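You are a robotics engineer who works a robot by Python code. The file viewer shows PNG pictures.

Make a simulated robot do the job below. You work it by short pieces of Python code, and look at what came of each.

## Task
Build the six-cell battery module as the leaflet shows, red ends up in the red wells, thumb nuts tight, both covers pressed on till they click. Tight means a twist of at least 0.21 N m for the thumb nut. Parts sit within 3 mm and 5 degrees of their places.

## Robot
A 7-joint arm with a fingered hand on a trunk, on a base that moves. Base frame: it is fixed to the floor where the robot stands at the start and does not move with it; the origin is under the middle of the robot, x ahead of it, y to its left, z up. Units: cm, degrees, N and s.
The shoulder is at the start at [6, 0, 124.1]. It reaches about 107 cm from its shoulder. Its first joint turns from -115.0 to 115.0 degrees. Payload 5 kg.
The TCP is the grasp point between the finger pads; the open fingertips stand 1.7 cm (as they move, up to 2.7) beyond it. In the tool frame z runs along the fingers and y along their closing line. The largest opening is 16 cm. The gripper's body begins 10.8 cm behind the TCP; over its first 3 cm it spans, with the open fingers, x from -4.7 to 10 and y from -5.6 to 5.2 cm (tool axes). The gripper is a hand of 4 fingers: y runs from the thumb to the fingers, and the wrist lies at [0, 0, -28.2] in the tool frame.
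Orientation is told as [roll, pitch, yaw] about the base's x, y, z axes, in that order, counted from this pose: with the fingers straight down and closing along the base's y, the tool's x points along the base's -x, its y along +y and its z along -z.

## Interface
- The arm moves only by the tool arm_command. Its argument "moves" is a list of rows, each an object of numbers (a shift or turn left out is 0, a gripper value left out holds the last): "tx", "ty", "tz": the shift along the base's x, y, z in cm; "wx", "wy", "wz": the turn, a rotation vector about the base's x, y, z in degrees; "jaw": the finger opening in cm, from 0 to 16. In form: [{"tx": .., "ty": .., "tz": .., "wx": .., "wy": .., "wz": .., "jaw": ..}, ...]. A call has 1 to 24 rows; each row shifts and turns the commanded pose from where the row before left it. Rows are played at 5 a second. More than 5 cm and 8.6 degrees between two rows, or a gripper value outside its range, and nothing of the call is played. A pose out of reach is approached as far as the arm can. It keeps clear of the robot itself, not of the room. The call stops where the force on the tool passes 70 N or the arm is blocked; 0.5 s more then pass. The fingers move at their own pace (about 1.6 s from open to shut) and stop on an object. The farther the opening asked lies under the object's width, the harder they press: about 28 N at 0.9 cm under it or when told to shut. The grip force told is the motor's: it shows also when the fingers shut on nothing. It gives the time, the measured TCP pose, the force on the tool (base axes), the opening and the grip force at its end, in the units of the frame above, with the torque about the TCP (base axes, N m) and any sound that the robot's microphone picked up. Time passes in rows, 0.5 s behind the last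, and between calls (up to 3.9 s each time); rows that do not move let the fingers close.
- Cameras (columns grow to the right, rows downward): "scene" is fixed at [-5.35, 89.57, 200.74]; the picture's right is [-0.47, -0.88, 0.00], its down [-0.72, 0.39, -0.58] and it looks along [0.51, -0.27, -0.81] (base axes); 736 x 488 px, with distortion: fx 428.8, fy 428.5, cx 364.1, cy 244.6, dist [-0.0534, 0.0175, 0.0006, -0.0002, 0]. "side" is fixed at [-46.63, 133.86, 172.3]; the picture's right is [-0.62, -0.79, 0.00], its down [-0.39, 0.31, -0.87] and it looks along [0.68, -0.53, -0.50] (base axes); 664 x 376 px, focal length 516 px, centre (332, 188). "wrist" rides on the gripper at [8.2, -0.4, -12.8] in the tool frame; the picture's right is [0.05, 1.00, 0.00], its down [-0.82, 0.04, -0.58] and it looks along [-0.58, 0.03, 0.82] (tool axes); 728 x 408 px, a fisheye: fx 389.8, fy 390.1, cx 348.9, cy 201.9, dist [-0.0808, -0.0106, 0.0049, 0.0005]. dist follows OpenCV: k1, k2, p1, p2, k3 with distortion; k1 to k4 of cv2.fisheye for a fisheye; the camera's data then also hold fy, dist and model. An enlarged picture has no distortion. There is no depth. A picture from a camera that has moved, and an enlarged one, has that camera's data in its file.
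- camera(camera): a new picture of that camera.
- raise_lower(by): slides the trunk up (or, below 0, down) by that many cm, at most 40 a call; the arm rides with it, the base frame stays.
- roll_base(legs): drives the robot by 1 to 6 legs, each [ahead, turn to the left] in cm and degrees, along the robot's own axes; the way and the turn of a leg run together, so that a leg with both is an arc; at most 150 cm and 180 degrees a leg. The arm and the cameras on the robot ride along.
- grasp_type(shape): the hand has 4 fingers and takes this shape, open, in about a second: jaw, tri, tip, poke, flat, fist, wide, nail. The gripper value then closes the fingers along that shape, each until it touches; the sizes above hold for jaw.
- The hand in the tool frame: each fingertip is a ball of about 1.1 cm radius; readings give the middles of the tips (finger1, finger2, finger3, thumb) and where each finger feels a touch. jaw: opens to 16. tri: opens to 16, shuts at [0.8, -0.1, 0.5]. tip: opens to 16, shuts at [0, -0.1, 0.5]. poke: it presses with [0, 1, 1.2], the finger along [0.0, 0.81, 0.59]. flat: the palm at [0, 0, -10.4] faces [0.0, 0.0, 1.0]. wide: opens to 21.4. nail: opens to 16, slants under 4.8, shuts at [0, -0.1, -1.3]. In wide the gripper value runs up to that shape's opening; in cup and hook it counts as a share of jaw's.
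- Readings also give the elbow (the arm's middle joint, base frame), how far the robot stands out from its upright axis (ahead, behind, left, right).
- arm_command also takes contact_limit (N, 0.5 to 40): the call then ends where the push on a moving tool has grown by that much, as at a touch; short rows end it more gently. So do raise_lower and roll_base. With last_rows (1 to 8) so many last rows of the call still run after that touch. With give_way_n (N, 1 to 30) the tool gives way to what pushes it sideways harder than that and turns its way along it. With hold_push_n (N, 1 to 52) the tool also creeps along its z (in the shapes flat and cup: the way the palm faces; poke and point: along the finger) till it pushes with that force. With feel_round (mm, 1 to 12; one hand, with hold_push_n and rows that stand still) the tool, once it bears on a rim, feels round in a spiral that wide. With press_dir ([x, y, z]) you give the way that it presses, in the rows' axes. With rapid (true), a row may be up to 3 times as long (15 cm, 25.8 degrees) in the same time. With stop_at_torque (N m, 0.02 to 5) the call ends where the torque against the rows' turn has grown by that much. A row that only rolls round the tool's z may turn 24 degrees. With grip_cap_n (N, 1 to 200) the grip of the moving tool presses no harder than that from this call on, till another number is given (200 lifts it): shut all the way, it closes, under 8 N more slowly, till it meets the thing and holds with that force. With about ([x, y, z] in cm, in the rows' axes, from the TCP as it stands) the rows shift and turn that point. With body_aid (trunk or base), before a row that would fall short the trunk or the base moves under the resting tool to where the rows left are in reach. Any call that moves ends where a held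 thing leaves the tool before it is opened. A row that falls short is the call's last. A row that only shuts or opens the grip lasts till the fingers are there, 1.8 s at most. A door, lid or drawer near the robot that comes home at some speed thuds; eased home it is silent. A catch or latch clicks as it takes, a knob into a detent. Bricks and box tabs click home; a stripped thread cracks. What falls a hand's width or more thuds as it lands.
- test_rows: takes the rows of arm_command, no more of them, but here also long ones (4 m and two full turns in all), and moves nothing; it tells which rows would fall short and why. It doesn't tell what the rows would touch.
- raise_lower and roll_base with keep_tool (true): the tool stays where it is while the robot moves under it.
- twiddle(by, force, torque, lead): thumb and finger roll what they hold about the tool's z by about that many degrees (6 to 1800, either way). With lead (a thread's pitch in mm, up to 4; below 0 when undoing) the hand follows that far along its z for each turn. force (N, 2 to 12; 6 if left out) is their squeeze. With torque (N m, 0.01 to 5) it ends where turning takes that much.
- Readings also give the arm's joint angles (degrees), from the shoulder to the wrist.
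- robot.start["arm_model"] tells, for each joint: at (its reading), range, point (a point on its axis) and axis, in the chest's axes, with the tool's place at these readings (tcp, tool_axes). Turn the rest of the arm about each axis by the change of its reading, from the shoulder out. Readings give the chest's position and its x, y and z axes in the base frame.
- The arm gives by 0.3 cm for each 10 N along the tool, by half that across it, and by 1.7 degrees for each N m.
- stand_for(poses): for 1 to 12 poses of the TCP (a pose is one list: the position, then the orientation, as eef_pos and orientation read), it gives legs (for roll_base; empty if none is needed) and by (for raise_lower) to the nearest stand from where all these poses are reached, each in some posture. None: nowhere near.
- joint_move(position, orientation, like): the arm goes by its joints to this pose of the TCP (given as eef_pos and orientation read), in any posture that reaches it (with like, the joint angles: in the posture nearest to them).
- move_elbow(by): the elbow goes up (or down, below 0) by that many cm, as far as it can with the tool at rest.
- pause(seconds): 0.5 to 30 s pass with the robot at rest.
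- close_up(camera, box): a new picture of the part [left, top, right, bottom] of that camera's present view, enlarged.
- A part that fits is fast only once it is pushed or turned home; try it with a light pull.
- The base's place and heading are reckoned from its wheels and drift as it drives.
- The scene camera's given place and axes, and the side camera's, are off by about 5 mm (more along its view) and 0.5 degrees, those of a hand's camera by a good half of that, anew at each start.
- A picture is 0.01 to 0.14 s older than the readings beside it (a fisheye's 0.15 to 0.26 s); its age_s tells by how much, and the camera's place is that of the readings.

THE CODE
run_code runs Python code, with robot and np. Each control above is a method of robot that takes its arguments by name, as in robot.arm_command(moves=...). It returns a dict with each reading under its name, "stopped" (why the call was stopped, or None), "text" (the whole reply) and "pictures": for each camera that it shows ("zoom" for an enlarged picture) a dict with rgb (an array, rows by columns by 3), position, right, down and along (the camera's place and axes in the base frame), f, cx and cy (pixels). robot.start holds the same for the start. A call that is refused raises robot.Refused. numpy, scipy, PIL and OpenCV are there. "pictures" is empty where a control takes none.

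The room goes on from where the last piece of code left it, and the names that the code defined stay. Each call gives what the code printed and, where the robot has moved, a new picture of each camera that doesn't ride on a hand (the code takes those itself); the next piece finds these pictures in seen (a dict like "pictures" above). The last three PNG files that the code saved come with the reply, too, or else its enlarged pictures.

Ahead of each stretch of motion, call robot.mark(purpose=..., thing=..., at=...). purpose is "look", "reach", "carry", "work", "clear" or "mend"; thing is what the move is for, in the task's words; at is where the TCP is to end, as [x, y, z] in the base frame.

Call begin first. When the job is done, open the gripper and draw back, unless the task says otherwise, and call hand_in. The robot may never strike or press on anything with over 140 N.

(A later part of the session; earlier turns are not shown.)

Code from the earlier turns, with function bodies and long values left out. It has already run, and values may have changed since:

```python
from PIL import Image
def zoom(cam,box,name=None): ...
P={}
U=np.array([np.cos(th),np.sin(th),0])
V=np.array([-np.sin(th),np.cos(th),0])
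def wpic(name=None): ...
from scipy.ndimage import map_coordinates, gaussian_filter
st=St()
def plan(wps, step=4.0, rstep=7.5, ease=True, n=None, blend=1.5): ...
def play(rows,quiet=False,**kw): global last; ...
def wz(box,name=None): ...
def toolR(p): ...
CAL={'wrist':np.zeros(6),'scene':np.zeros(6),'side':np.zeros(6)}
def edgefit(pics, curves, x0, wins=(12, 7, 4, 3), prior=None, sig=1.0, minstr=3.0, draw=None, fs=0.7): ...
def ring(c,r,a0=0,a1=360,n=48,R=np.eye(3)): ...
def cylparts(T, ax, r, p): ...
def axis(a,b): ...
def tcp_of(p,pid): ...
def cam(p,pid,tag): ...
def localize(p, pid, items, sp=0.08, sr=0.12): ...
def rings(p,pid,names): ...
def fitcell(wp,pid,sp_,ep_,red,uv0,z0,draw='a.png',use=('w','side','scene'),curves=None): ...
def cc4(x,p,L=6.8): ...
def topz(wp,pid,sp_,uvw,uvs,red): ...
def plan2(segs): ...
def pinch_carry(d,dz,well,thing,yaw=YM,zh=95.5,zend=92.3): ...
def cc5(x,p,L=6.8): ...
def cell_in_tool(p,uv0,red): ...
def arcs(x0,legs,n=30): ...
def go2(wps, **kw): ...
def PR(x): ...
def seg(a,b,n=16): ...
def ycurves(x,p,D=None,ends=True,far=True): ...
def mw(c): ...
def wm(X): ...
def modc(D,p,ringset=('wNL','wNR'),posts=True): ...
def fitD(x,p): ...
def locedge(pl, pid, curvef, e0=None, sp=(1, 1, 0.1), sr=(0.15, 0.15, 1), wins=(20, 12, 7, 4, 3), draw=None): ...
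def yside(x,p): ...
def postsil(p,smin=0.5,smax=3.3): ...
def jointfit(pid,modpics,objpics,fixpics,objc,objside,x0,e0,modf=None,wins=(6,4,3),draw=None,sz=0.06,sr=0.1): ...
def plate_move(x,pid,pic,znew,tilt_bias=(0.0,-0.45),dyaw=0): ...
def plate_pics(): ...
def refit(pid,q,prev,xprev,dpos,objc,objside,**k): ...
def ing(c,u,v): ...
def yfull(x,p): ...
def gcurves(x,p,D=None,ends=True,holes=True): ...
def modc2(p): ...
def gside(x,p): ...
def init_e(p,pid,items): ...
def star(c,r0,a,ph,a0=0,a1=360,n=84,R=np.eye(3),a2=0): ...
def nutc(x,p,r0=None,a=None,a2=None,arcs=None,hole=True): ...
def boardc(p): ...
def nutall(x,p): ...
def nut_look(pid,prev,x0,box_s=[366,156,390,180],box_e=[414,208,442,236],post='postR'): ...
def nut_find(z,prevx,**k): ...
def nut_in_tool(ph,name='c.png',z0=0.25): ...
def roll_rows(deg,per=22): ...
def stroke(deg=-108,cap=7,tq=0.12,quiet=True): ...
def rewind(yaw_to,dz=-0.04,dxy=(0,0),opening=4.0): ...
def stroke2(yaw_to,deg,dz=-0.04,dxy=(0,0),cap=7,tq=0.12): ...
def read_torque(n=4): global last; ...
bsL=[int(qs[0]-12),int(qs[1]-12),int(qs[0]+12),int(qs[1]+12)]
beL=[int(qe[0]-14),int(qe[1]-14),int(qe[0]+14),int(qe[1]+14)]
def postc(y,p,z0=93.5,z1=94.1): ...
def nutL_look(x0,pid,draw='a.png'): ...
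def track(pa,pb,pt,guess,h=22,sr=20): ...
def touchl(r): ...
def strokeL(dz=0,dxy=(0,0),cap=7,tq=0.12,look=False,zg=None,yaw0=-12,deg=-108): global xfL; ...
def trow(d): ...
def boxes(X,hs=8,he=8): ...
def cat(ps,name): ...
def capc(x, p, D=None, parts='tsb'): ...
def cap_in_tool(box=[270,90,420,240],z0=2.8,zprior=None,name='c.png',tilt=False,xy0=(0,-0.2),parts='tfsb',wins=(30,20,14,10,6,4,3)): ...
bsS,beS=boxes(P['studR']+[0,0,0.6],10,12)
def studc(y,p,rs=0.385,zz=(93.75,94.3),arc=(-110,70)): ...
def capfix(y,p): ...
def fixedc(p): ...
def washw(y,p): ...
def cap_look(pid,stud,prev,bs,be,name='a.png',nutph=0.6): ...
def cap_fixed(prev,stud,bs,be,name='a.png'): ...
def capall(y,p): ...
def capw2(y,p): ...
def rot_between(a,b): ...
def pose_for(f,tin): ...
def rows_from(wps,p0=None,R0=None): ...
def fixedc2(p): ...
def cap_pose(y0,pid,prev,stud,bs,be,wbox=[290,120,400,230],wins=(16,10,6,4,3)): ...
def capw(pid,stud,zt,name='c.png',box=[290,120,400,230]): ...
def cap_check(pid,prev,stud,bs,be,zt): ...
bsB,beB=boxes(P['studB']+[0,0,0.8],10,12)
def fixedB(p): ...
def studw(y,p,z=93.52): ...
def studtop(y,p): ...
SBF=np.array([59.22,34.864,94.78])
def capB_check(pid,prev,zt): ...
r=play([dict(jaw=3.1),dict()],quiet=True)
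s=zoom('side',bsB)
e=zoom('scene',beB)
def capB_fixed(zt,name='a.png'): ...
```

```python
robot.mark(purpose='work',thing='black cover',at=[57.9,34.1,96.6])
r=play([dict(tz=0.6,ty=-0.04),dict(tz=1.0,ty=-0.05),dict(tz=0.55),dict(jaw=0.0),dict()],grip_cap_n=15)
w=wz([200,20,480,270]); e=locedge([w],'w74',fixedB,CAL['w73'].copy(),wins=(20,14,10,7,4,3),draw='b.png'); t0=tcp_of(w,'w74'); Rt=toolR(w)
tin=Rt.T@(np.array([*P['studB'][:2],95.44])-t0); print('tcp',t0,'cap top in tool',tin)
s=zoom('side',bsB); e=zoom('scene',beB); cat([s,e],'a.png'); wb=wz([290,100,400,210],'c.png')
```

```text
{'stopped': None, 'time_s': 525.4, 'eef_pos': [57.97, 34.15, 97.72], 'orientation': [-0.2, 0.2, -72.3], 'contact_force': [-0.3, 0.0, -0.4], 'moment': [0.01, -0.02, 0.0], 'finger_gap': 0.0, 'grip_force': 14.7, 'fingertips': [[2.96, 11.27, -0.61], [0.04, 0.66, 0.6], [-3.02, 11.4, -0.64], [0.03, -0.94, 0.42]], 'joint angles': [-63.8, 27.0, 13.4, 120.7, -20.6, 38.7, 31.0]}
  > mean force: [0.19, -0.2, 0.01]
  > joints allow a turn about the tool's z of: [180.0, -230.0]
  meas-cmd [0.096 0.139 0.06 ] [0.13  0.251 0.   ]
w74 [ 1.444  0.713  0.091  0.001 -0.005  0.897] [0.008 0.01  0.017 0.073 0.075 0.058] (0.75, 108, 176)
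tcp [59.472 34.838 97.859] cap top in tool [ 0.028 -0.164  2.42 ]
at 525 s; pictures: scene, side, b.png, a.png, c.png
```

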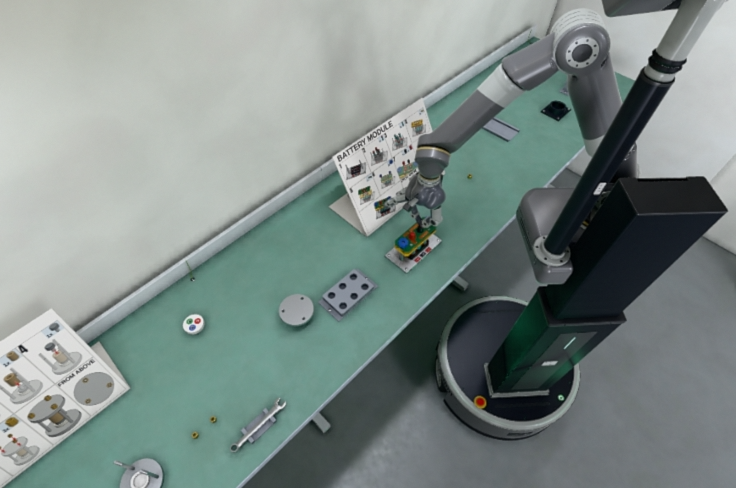

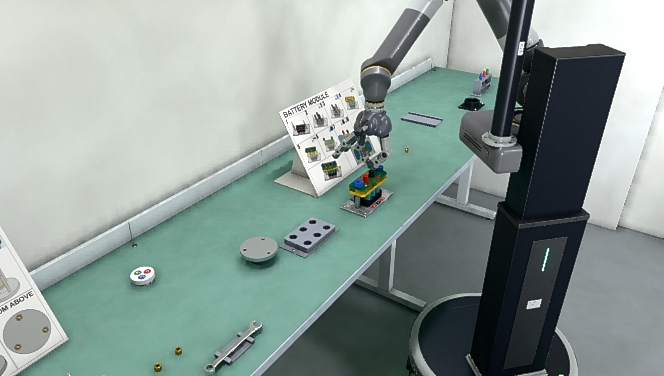

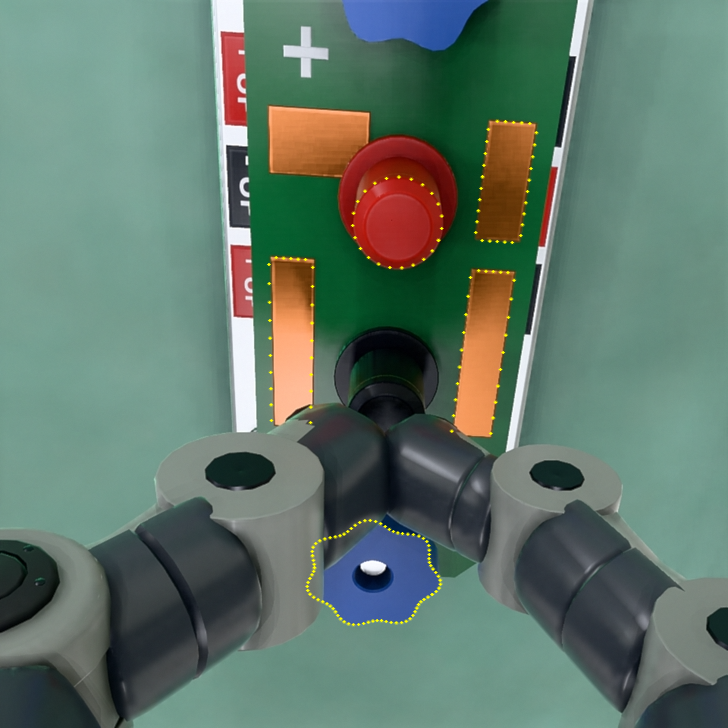

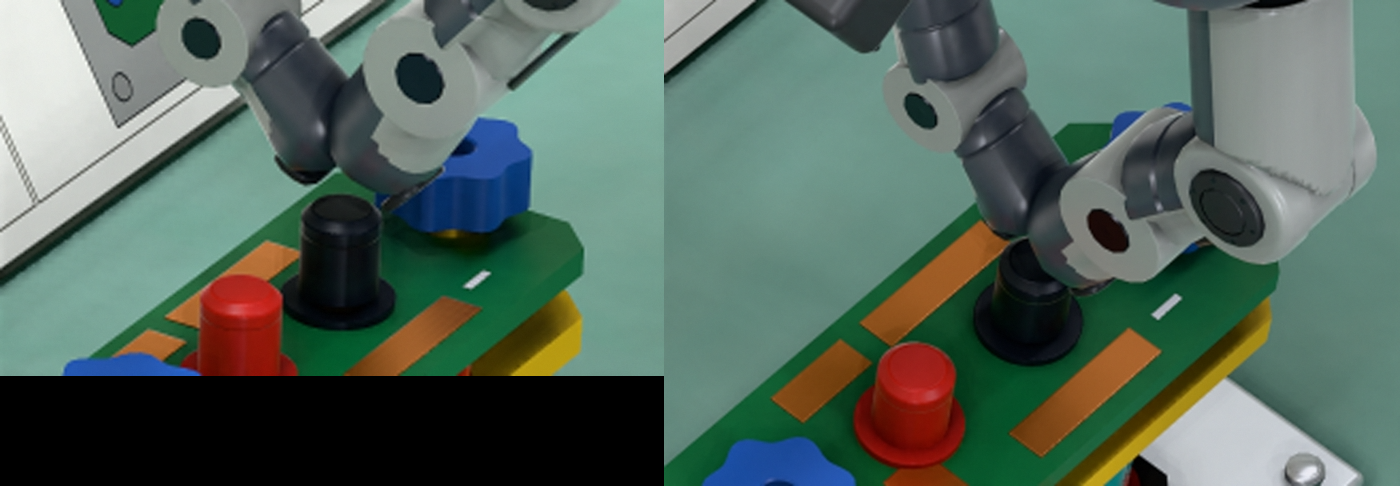

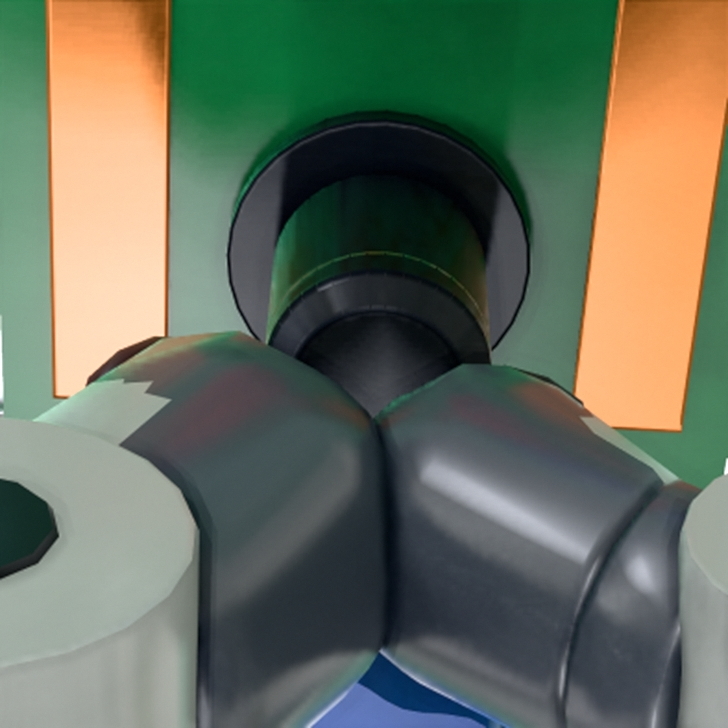

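```python
r=play([dict(tz=-0.35),dict(tz=-0.25)]+[dict(tz=-0.12)]*13,contact_limit=18)
s=zoom('side',bsB); e=zoom('scene',beB); cat([s,e],'a.png'); wb=wz([290,100,400,210],'c.png')
w=wz([200,20,480,270]); e=locedge([w],'w75',fixedB,CAL['w74'].copy(),wins=(20,14,10,7,4,3)); t0=tcp_of(w,'w75'); Rt=toolR(w)
tin=Rt.T@(np.array([*P['studB'][:2],95.32])-t0); print('tcp',t0,'cap top in tool',tin)
```

```text
{'stopped': "stopped in row 10: the force on the tool changed by as much as was asked; the commanded pose now lies on the row's line, as far along as the tool got", 'time_s': 527.9, 'eef_pos': [58.02, 34.13, 97.19], 'orientation': [0.3, 0.2, -72.2], 'contact_force': [1.5, 1.0, 3.1], 'moment': [0.03, -0.04, -0.03], 'finger_gap': 0.0, 'grip_force': 4.8, 'fingertips': [[2.96, 9.36, 0.48], [0.04, 0.66, 0.6], [-2.96, 9.53, 0.42], [-0.05, -0.98, 0.31]], 'joint angles': [-64.3, 27.7, 12.9, 121.1, -20.8, 36.8, 32.2]}
  > joints allow a turn about the tool's z of: [180.0, -230.0]
  > heard: snap
  > stopped in row 10: the force on the tool changed by as much as was asked; the commanded pose now lies on the row's line, as far along as the tool got
  meas-cmd [0.146 0.119 1.69 ] [ 0.282 -0.225  0.099]
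w75 [ 1.393  0.744  0.089 -0.004 -0.008  0.885] [0.007 0.009 0.018 0.07  0.075 0.055] (0.49, 114, 171)
tcp [59.559 34.94  97.215] cap top in tool [-0.047 -0.301  1.892]
at 528 s; pictures: scene, side, a.png, c.png
```

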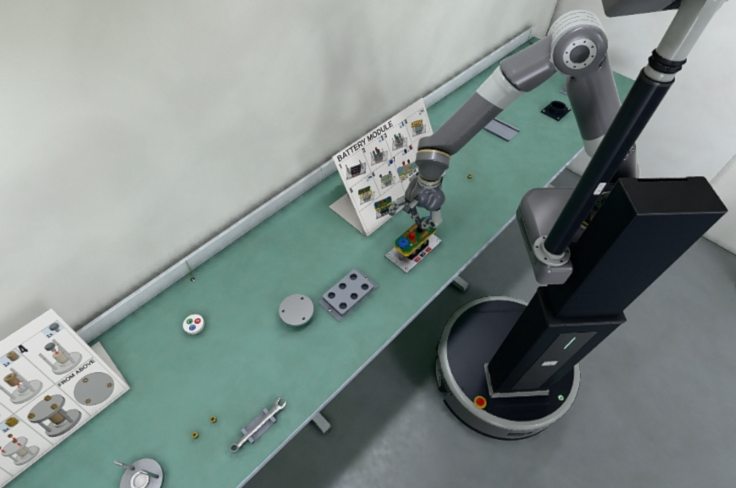

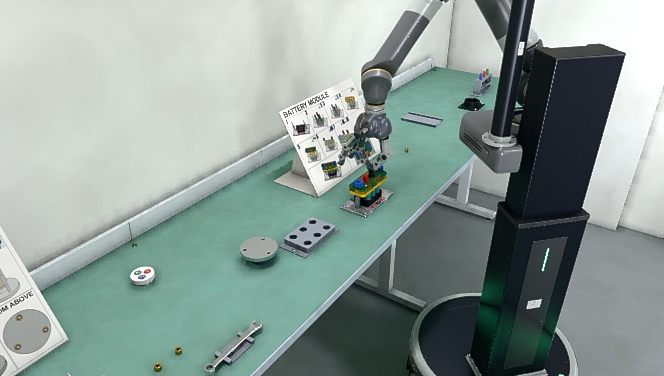

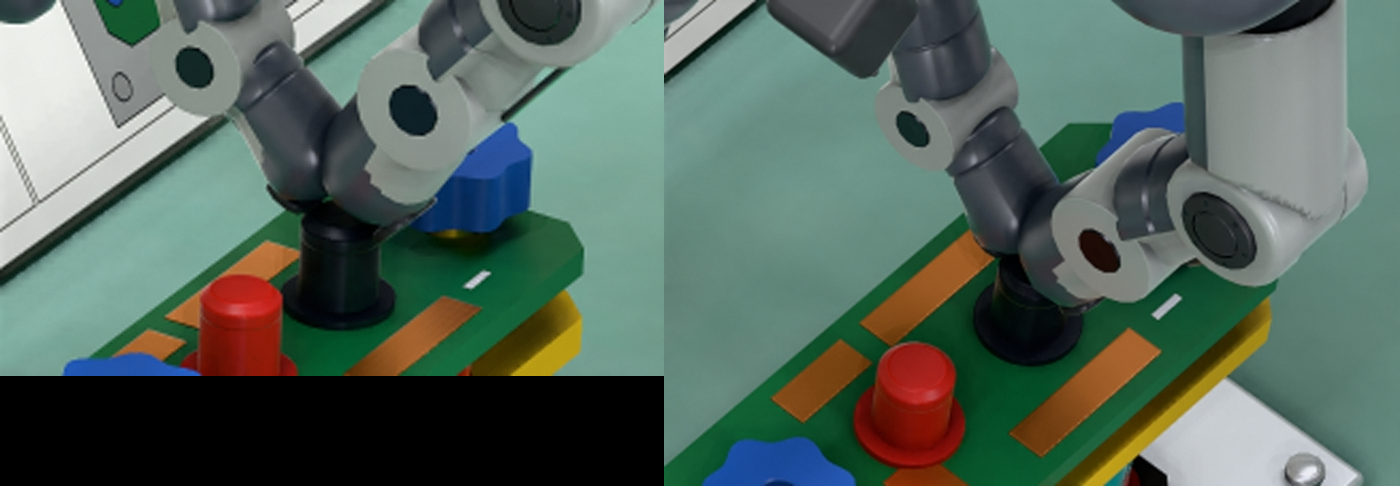

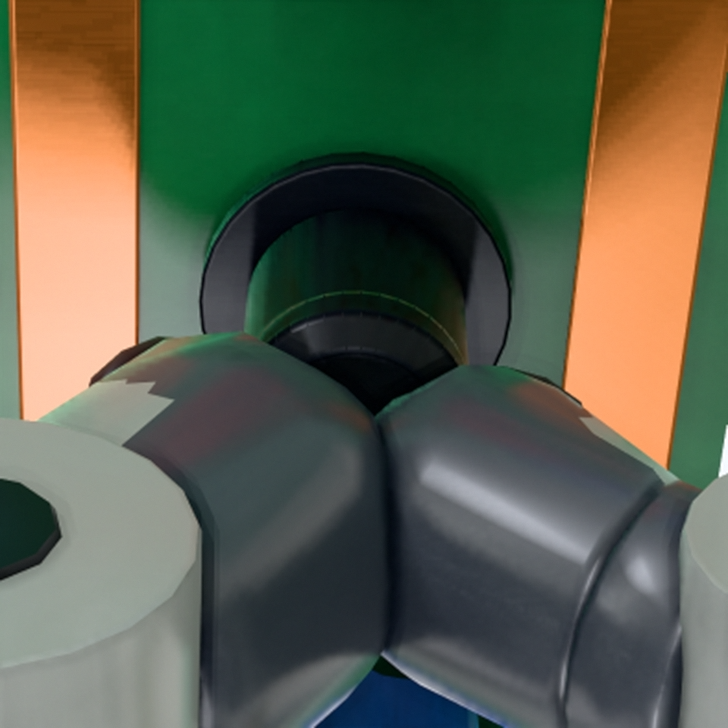

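```python
r=play([dict(jaw=3.0,tz=0.08),dict(),dict(tz=-0.6),dict(tz=-0.6),dict(tz=-0.35),dict(tz=-0.13)],contact_limit=4,quiet=True); print(r['eef_pos'],r['contact_force'],r['stopped'],touchl(r))
zB1,q=capB_fixed(95.35)
w=wz([200,20,480,270]); e=locedge([w],'w76',fixedB,CAL['w75'].copy(),wins=(20,14,10,7,4,3)); t0=tcp_of(w,'w76'); Rt=toolR(w)
tin=Rt.T@(np.array([*P['studB'][:2],95.32])-t0); print('tcp',t0,'cap top in tool',tin)
if abs(tin[0])<0.2 and abs(tin[1]+0.14)<0.25 and 0.0<tin[2]<0.35 and not r['stopped']:
    r=play([dict(jaw=0.6),dict()],grip_cap_n=5,quiet=True); print(r['eef_pos'],r['contact_force'],r['finger_gap'],r['grip_force'],touchl(r),r['stopped'])
    r=play([dict(tz=0.07)]*3+[dict(),dict()],contact_limit=4)
    zB2,q=capB_fixed(95.35)
wb=wz([290,120,400,230],'c.png')
```

```text
[57.88, 34.08, 95.42] [-0.3, -0.7, -0.7] None []
top z [95.328] (1.01, 16, 32)
w76 [ 1.43   0.699  0.292 -0.016 -0.271  0.907] [0.006 0.008 0.015 0.073 0.222 0.053] (0.52, 125, 186)
tcp [59.348 34.871 95.701] cap top in tool [-0.034 -0.065  0.381]
at 530 s; pictures: scene, side, b.png, a.png, c.png
```

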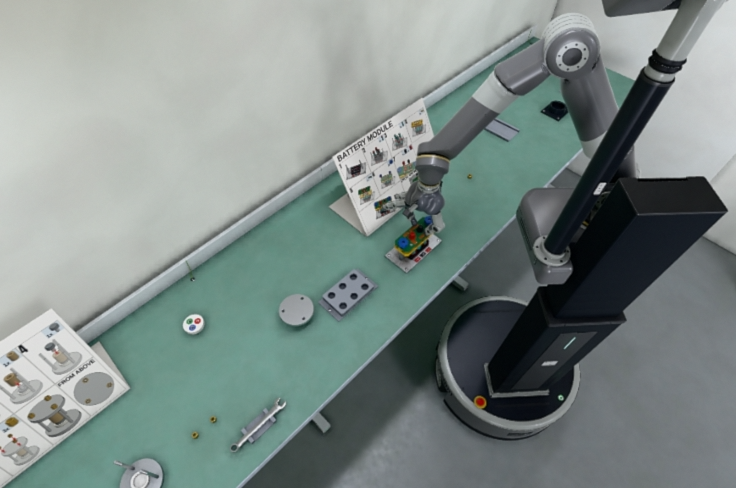

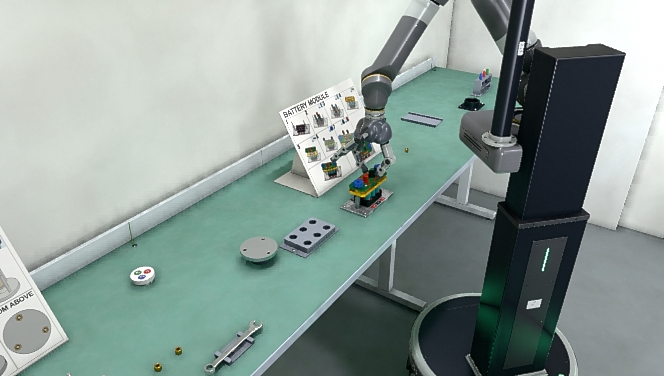

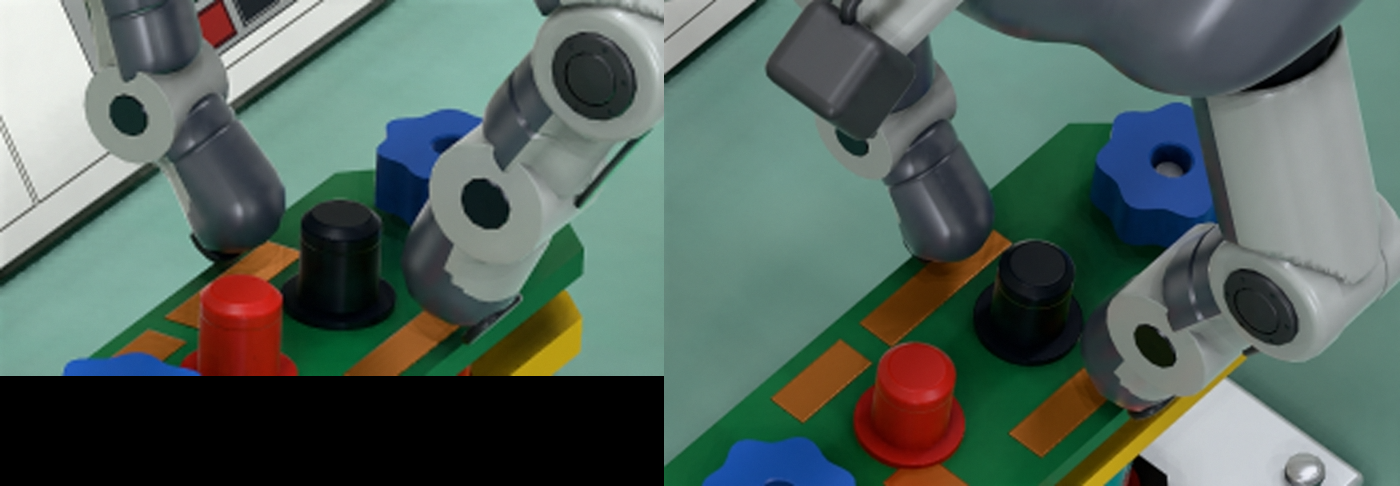

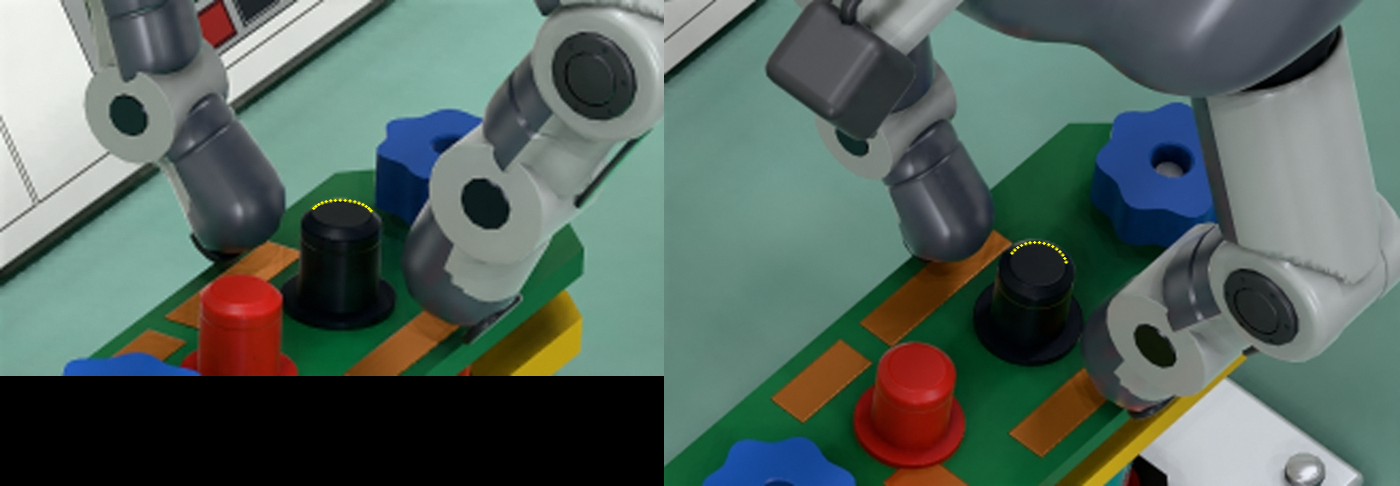

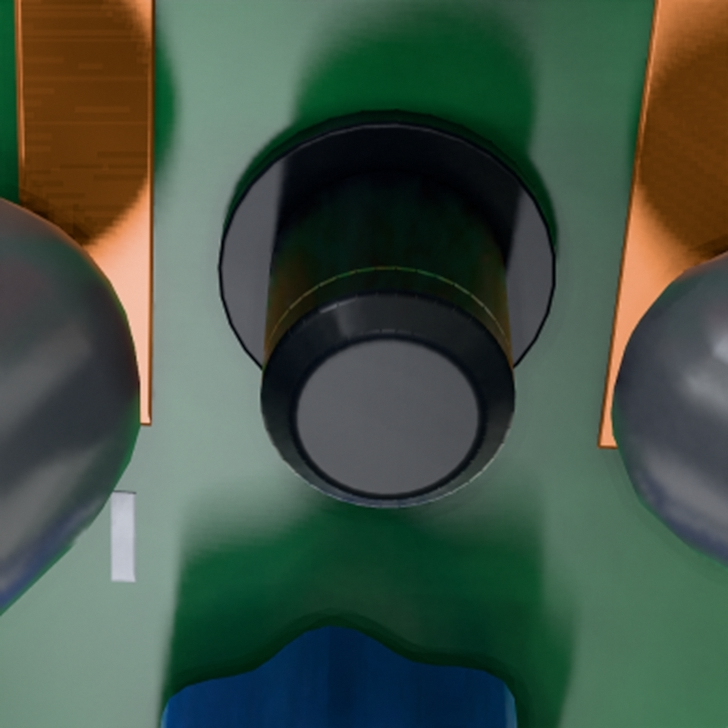

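```python
r=play([dict(jaw=0.6),dict()],grip_cap_n=5,quiet=True); print(r['eef_pos'],r['contact_force'],r['finger_gap'],r['grip_force'],touchl(r),r['stopped'])
r=play([dict(tz=0.07)]*3+[dict(),dict()],contact_limit=4)
zB2,q=capB_fixed(95.35)
wb=wz([290,120,400,230],'c.png')
```

```text
[57.93, 34.1, 95.43] [0.0, 0.3, 0.4] 1.38 5.2 ['touch: [-, [-0.02, 1.03, 0.64], -, [-0.03, -0.71, 0.49]]'] None
{'stopped': None, 'time_s': 532.6, 'eef_pos': [57.97, 34.17, 95.47], 'orientation': [0.3, 0.3, -72.3], 'contact_force': [0.3, -0.3, -1.2], 'moment': [0.01, -0.02, 0.03], 'finger_gap': 1.38, 'grip_force': 4.8, 'fingertips': [[3.04, 9.95, 0.16], [-0.1, 1.75, 0.6], [-2.97, 10.0, 0.19], [-0.01, -1.79, 0.4]], 'joint angles': [-64.9, 29.6, 12.4, 121.3, -20.9, 34.7, 33.5]}
  > mean force: [0.11, 0.16, -1.57]
  > touch: [-, [0.01, 0.88, 0.65], -, [-0.05, -0.64, 0.52]]
  > joints allow a turn about the tool's z of: [180.0, -230.0]
  meas-cmd [-0.05  0.04 -0.33] [ 0.095  0.03  -0.1  ]
top z [95.327] (0.75, 19, 32)
at 533 s; pictures: scene, side, b.png, a.png, c.png
```

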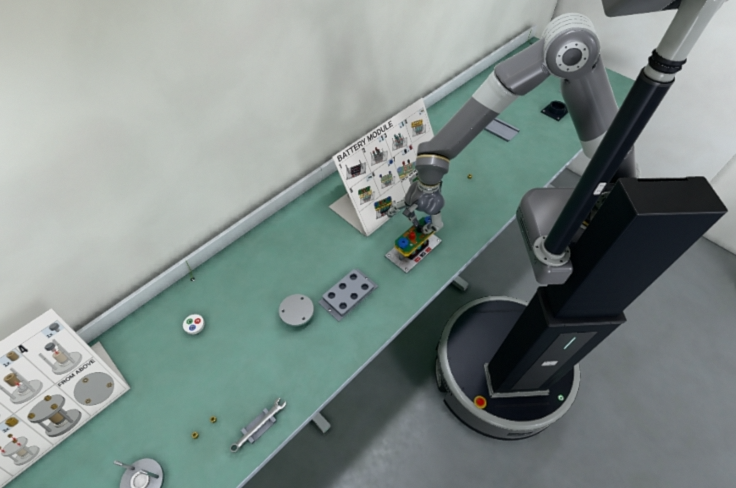

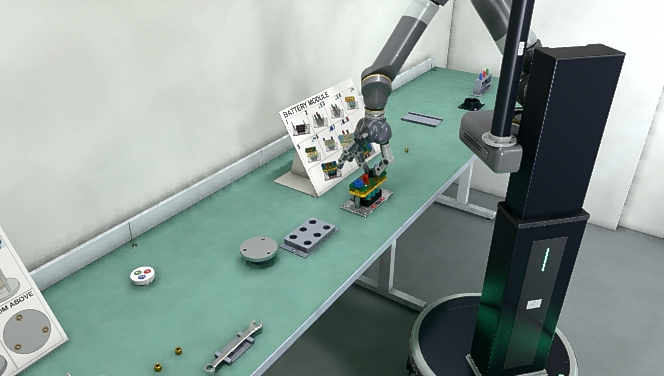

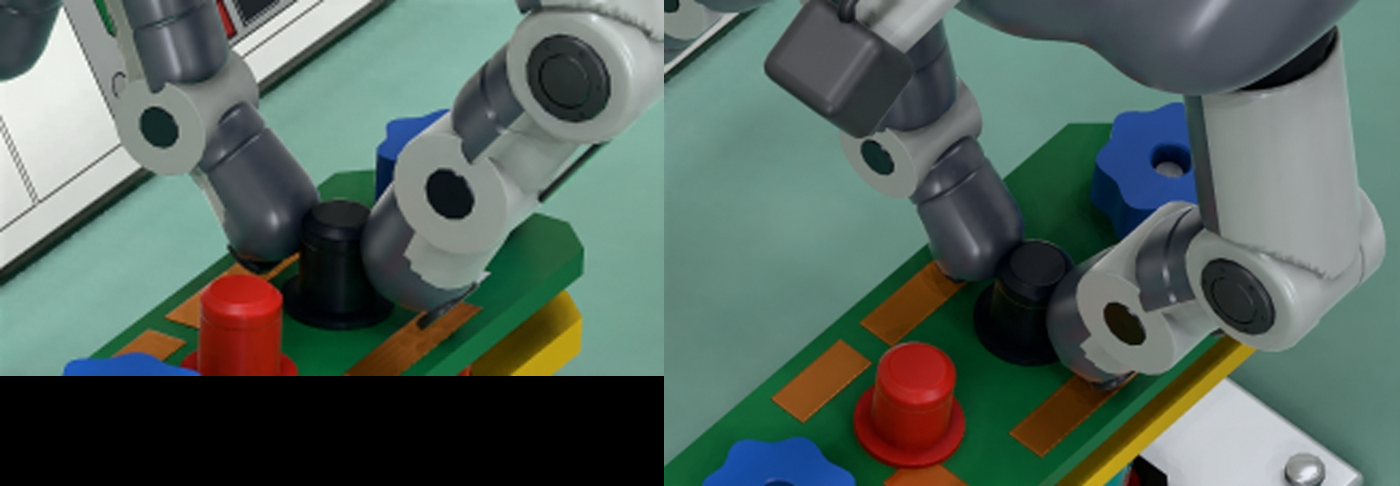

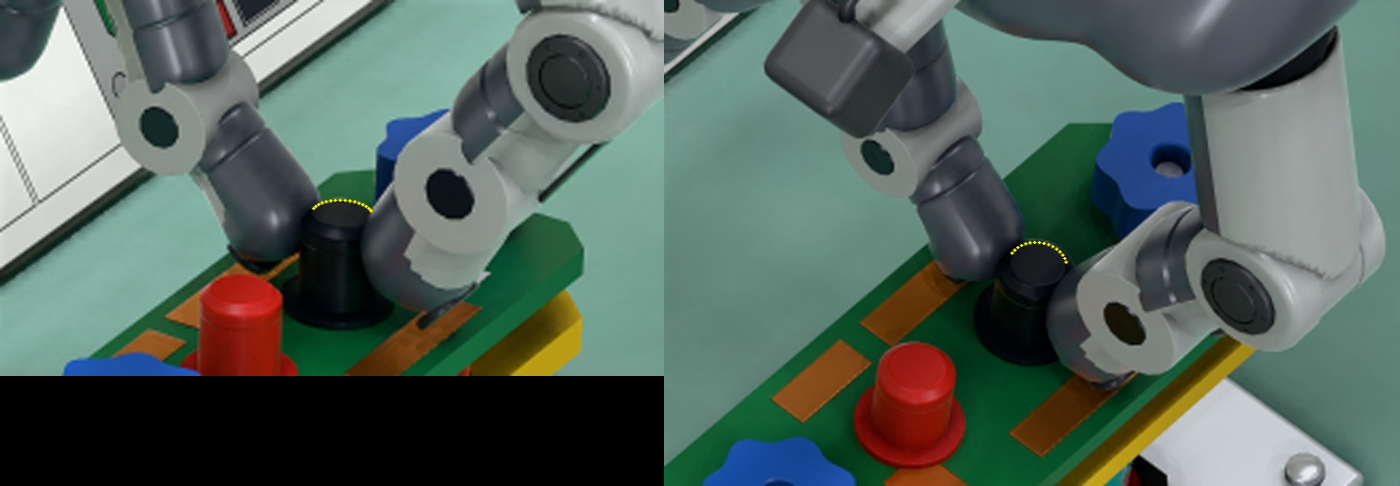

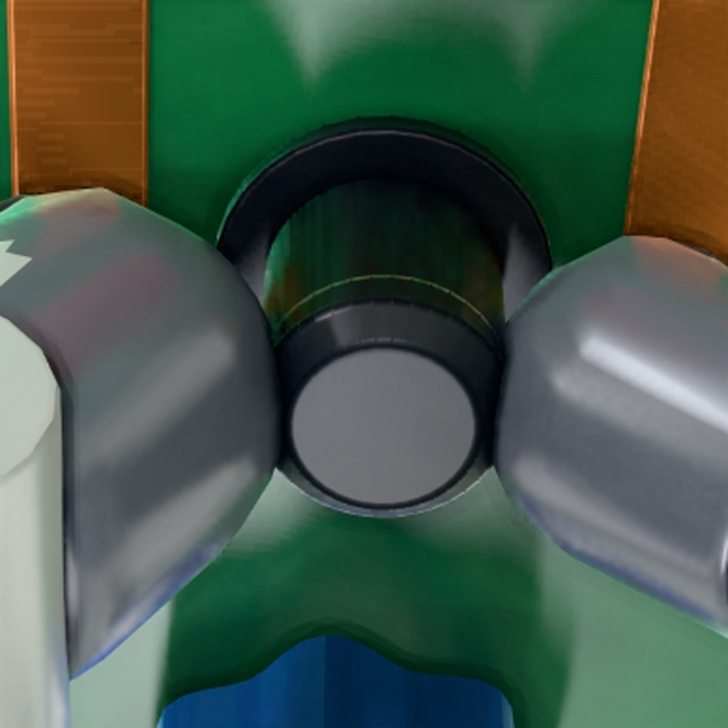

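```python
p0=st.p.copy(); up=p0+[0,0,3.5]; end=p0+[0,0,15]-7*V-2*U
robot.mark(purpose='clear',thing='black cover',at=[float(v) for v in end])
st.jaw=3.2
rows=[dict(jaw=3.2)]+plan([(up,None,3.2),(end,None,9.0)],step=2.8,blend=2)
tr=robot.test_rows(moves=rows)['text']; print(tr)
if tr.startswith('every'): r=play(rows+[dict()])
s=zoom('side',[340,160,400,220],'a.png'); e=zoom('scene',[380,205,450,275],'b.png'); w=wpic('c.png')
```

```text
every row is in reach
fingertips at the last pose, as now bent (base frame): [[66.6, 32.7, 110.5], [59.6, 27.3, 110.1], [68.4, 27.0, 110.5], [56.3, 26.3, 110.3]]
{'stopped': None, 'time_s': 535.8, 'eef_pos': [57.92, 26.74, 110.71], 'orientation': [0.2, 0.2, -72.2], 'contact_force': [0.5, 0.3, -0.1], 'moment': [-0.01, 0.02, 0.0], 'finger_gap': 8.97, 'grip_force': 0.0, 'fingertips': [[3.02, 12.36, -1.5], [0.0, 5.55, 0.78], [-3.02, 12.41, -1.55], [-0.04, -5.7, 0.4]], 'joint angles': [-53.8, 6.0, 15.6, 125.9, -16.9, 56.0, 12.0]}
  > joints allow a turn about the tool's z of: [160.0, -190.0]
  meas-cmd [-0.158 -0.11  -0.09 ] [-0.031  0.095  0.   ]
at 536 s; pictures: scene, side, a.png, b.png, c.png
```

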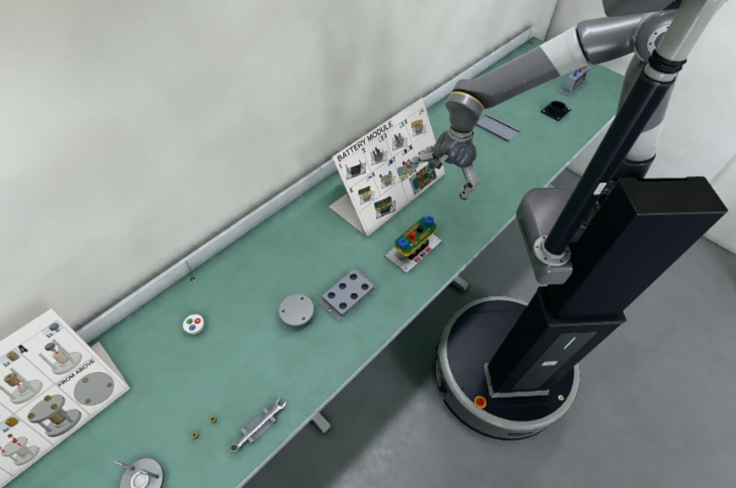

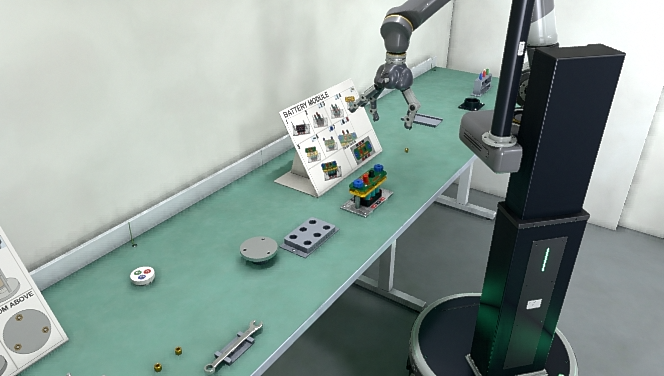

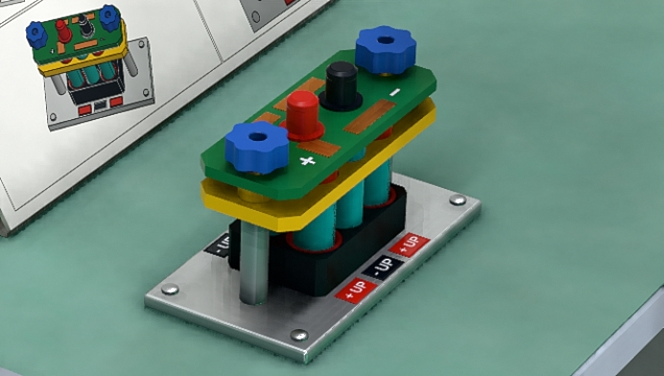

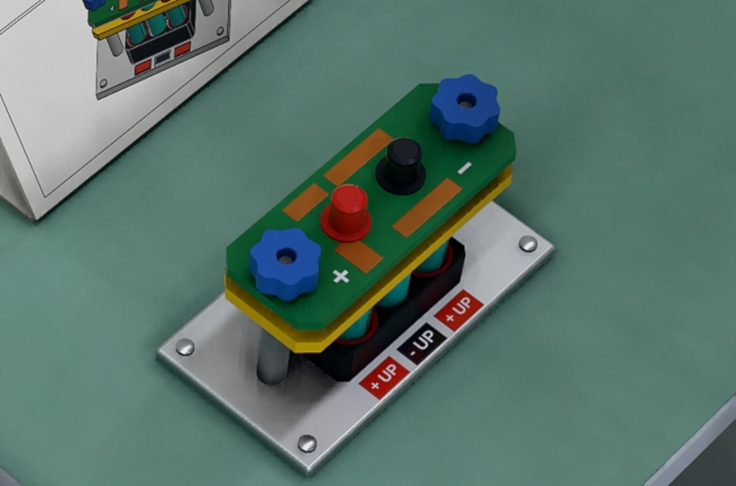

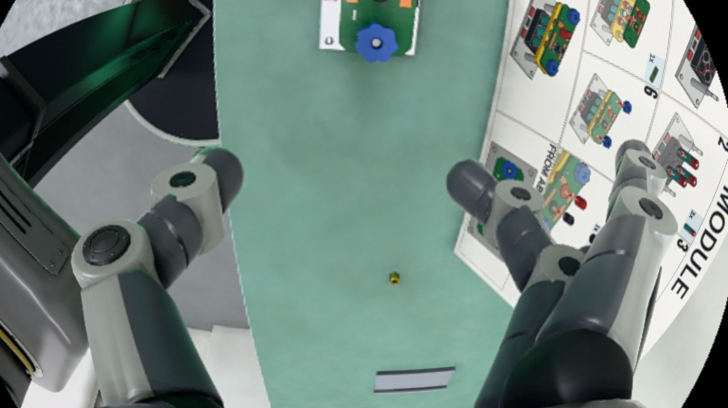

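```python
for nm,X,ph,bs,be in (('left',P['postL'],0.6,bsL,beL),('right',P['postR'],11.9,[366,156,390,180],[414,208,442,236])):
    s=zoom('side',bs); e=zoom('scene',be); pf=[cam(s,'side','side'),cam(e,'scene','scene')]
    x,sd,q=edgefit(pf,nutall,[X[0]-0.07,X[1]+0.05,95.0,ph,0,0],wins=(8,6,4,3),minstr=1.0); print(nm,'nut',x,q)
yc=cap_fixed([58.125,38.43,95.32,0,0],P['studR'],bsS,beS); capB_fixed(95.33)
A=robot.start['pictures']['scene']['rgb'].astype(float); B=robot.camera(camera='scene')['pictures']['scene']['rgb'].astype(float)
B2=B*(A.mean((0,1))/B.mean((0,1)))
D=np.clip(np.abs(gaussian_filter(A,(0.7,0.7,0))-gaussian_filter(B,(0.7,0.7,0))).max(2)*4,0,255).astype(np.uint8)
Image.fromarray(np.concatenate([A.astype(np.uint8),np.repeat(D[...,None],3,2)],1)).save('a.png')
s=zoom('side',[290,150,400,210],'b.png'); e=zoom('scene',[360,150,450,225],'c.png')
```

```text
left nut [56.781 42.499 95.001  0.95   0.301  0.656] (0.3, 141, 170)
right nut [60.509 30.682 94.999 11.869  0.451  0.587] (0.47, 143, 170)
cap fixed [58.124 38.447 95.314  1.091 -0.971] (0.78, 84, 140) bottom rel [-0.035  0.052 -1.266] bottom z 93.51435140361194
top z [95.334] (0.86, 17, 32)
at 536 s; pictures: a.png, b.png, c.png
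```

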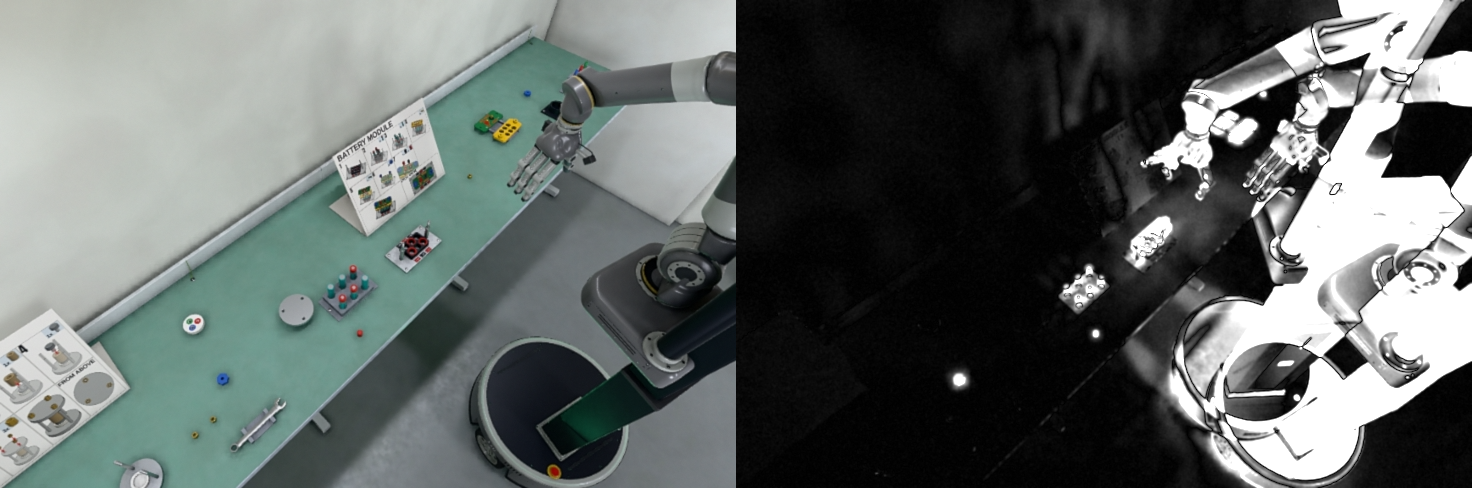

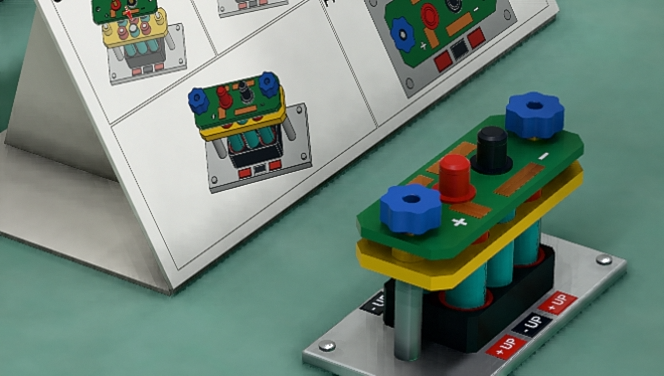

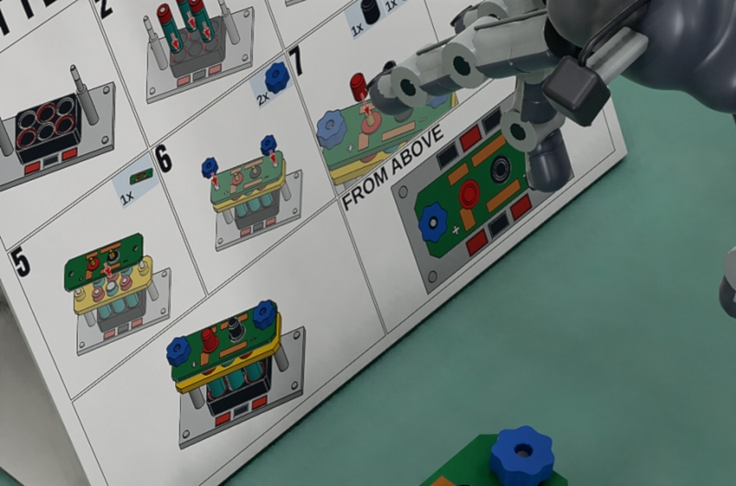

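Request:
hand_in()

```text
Handed in.
```

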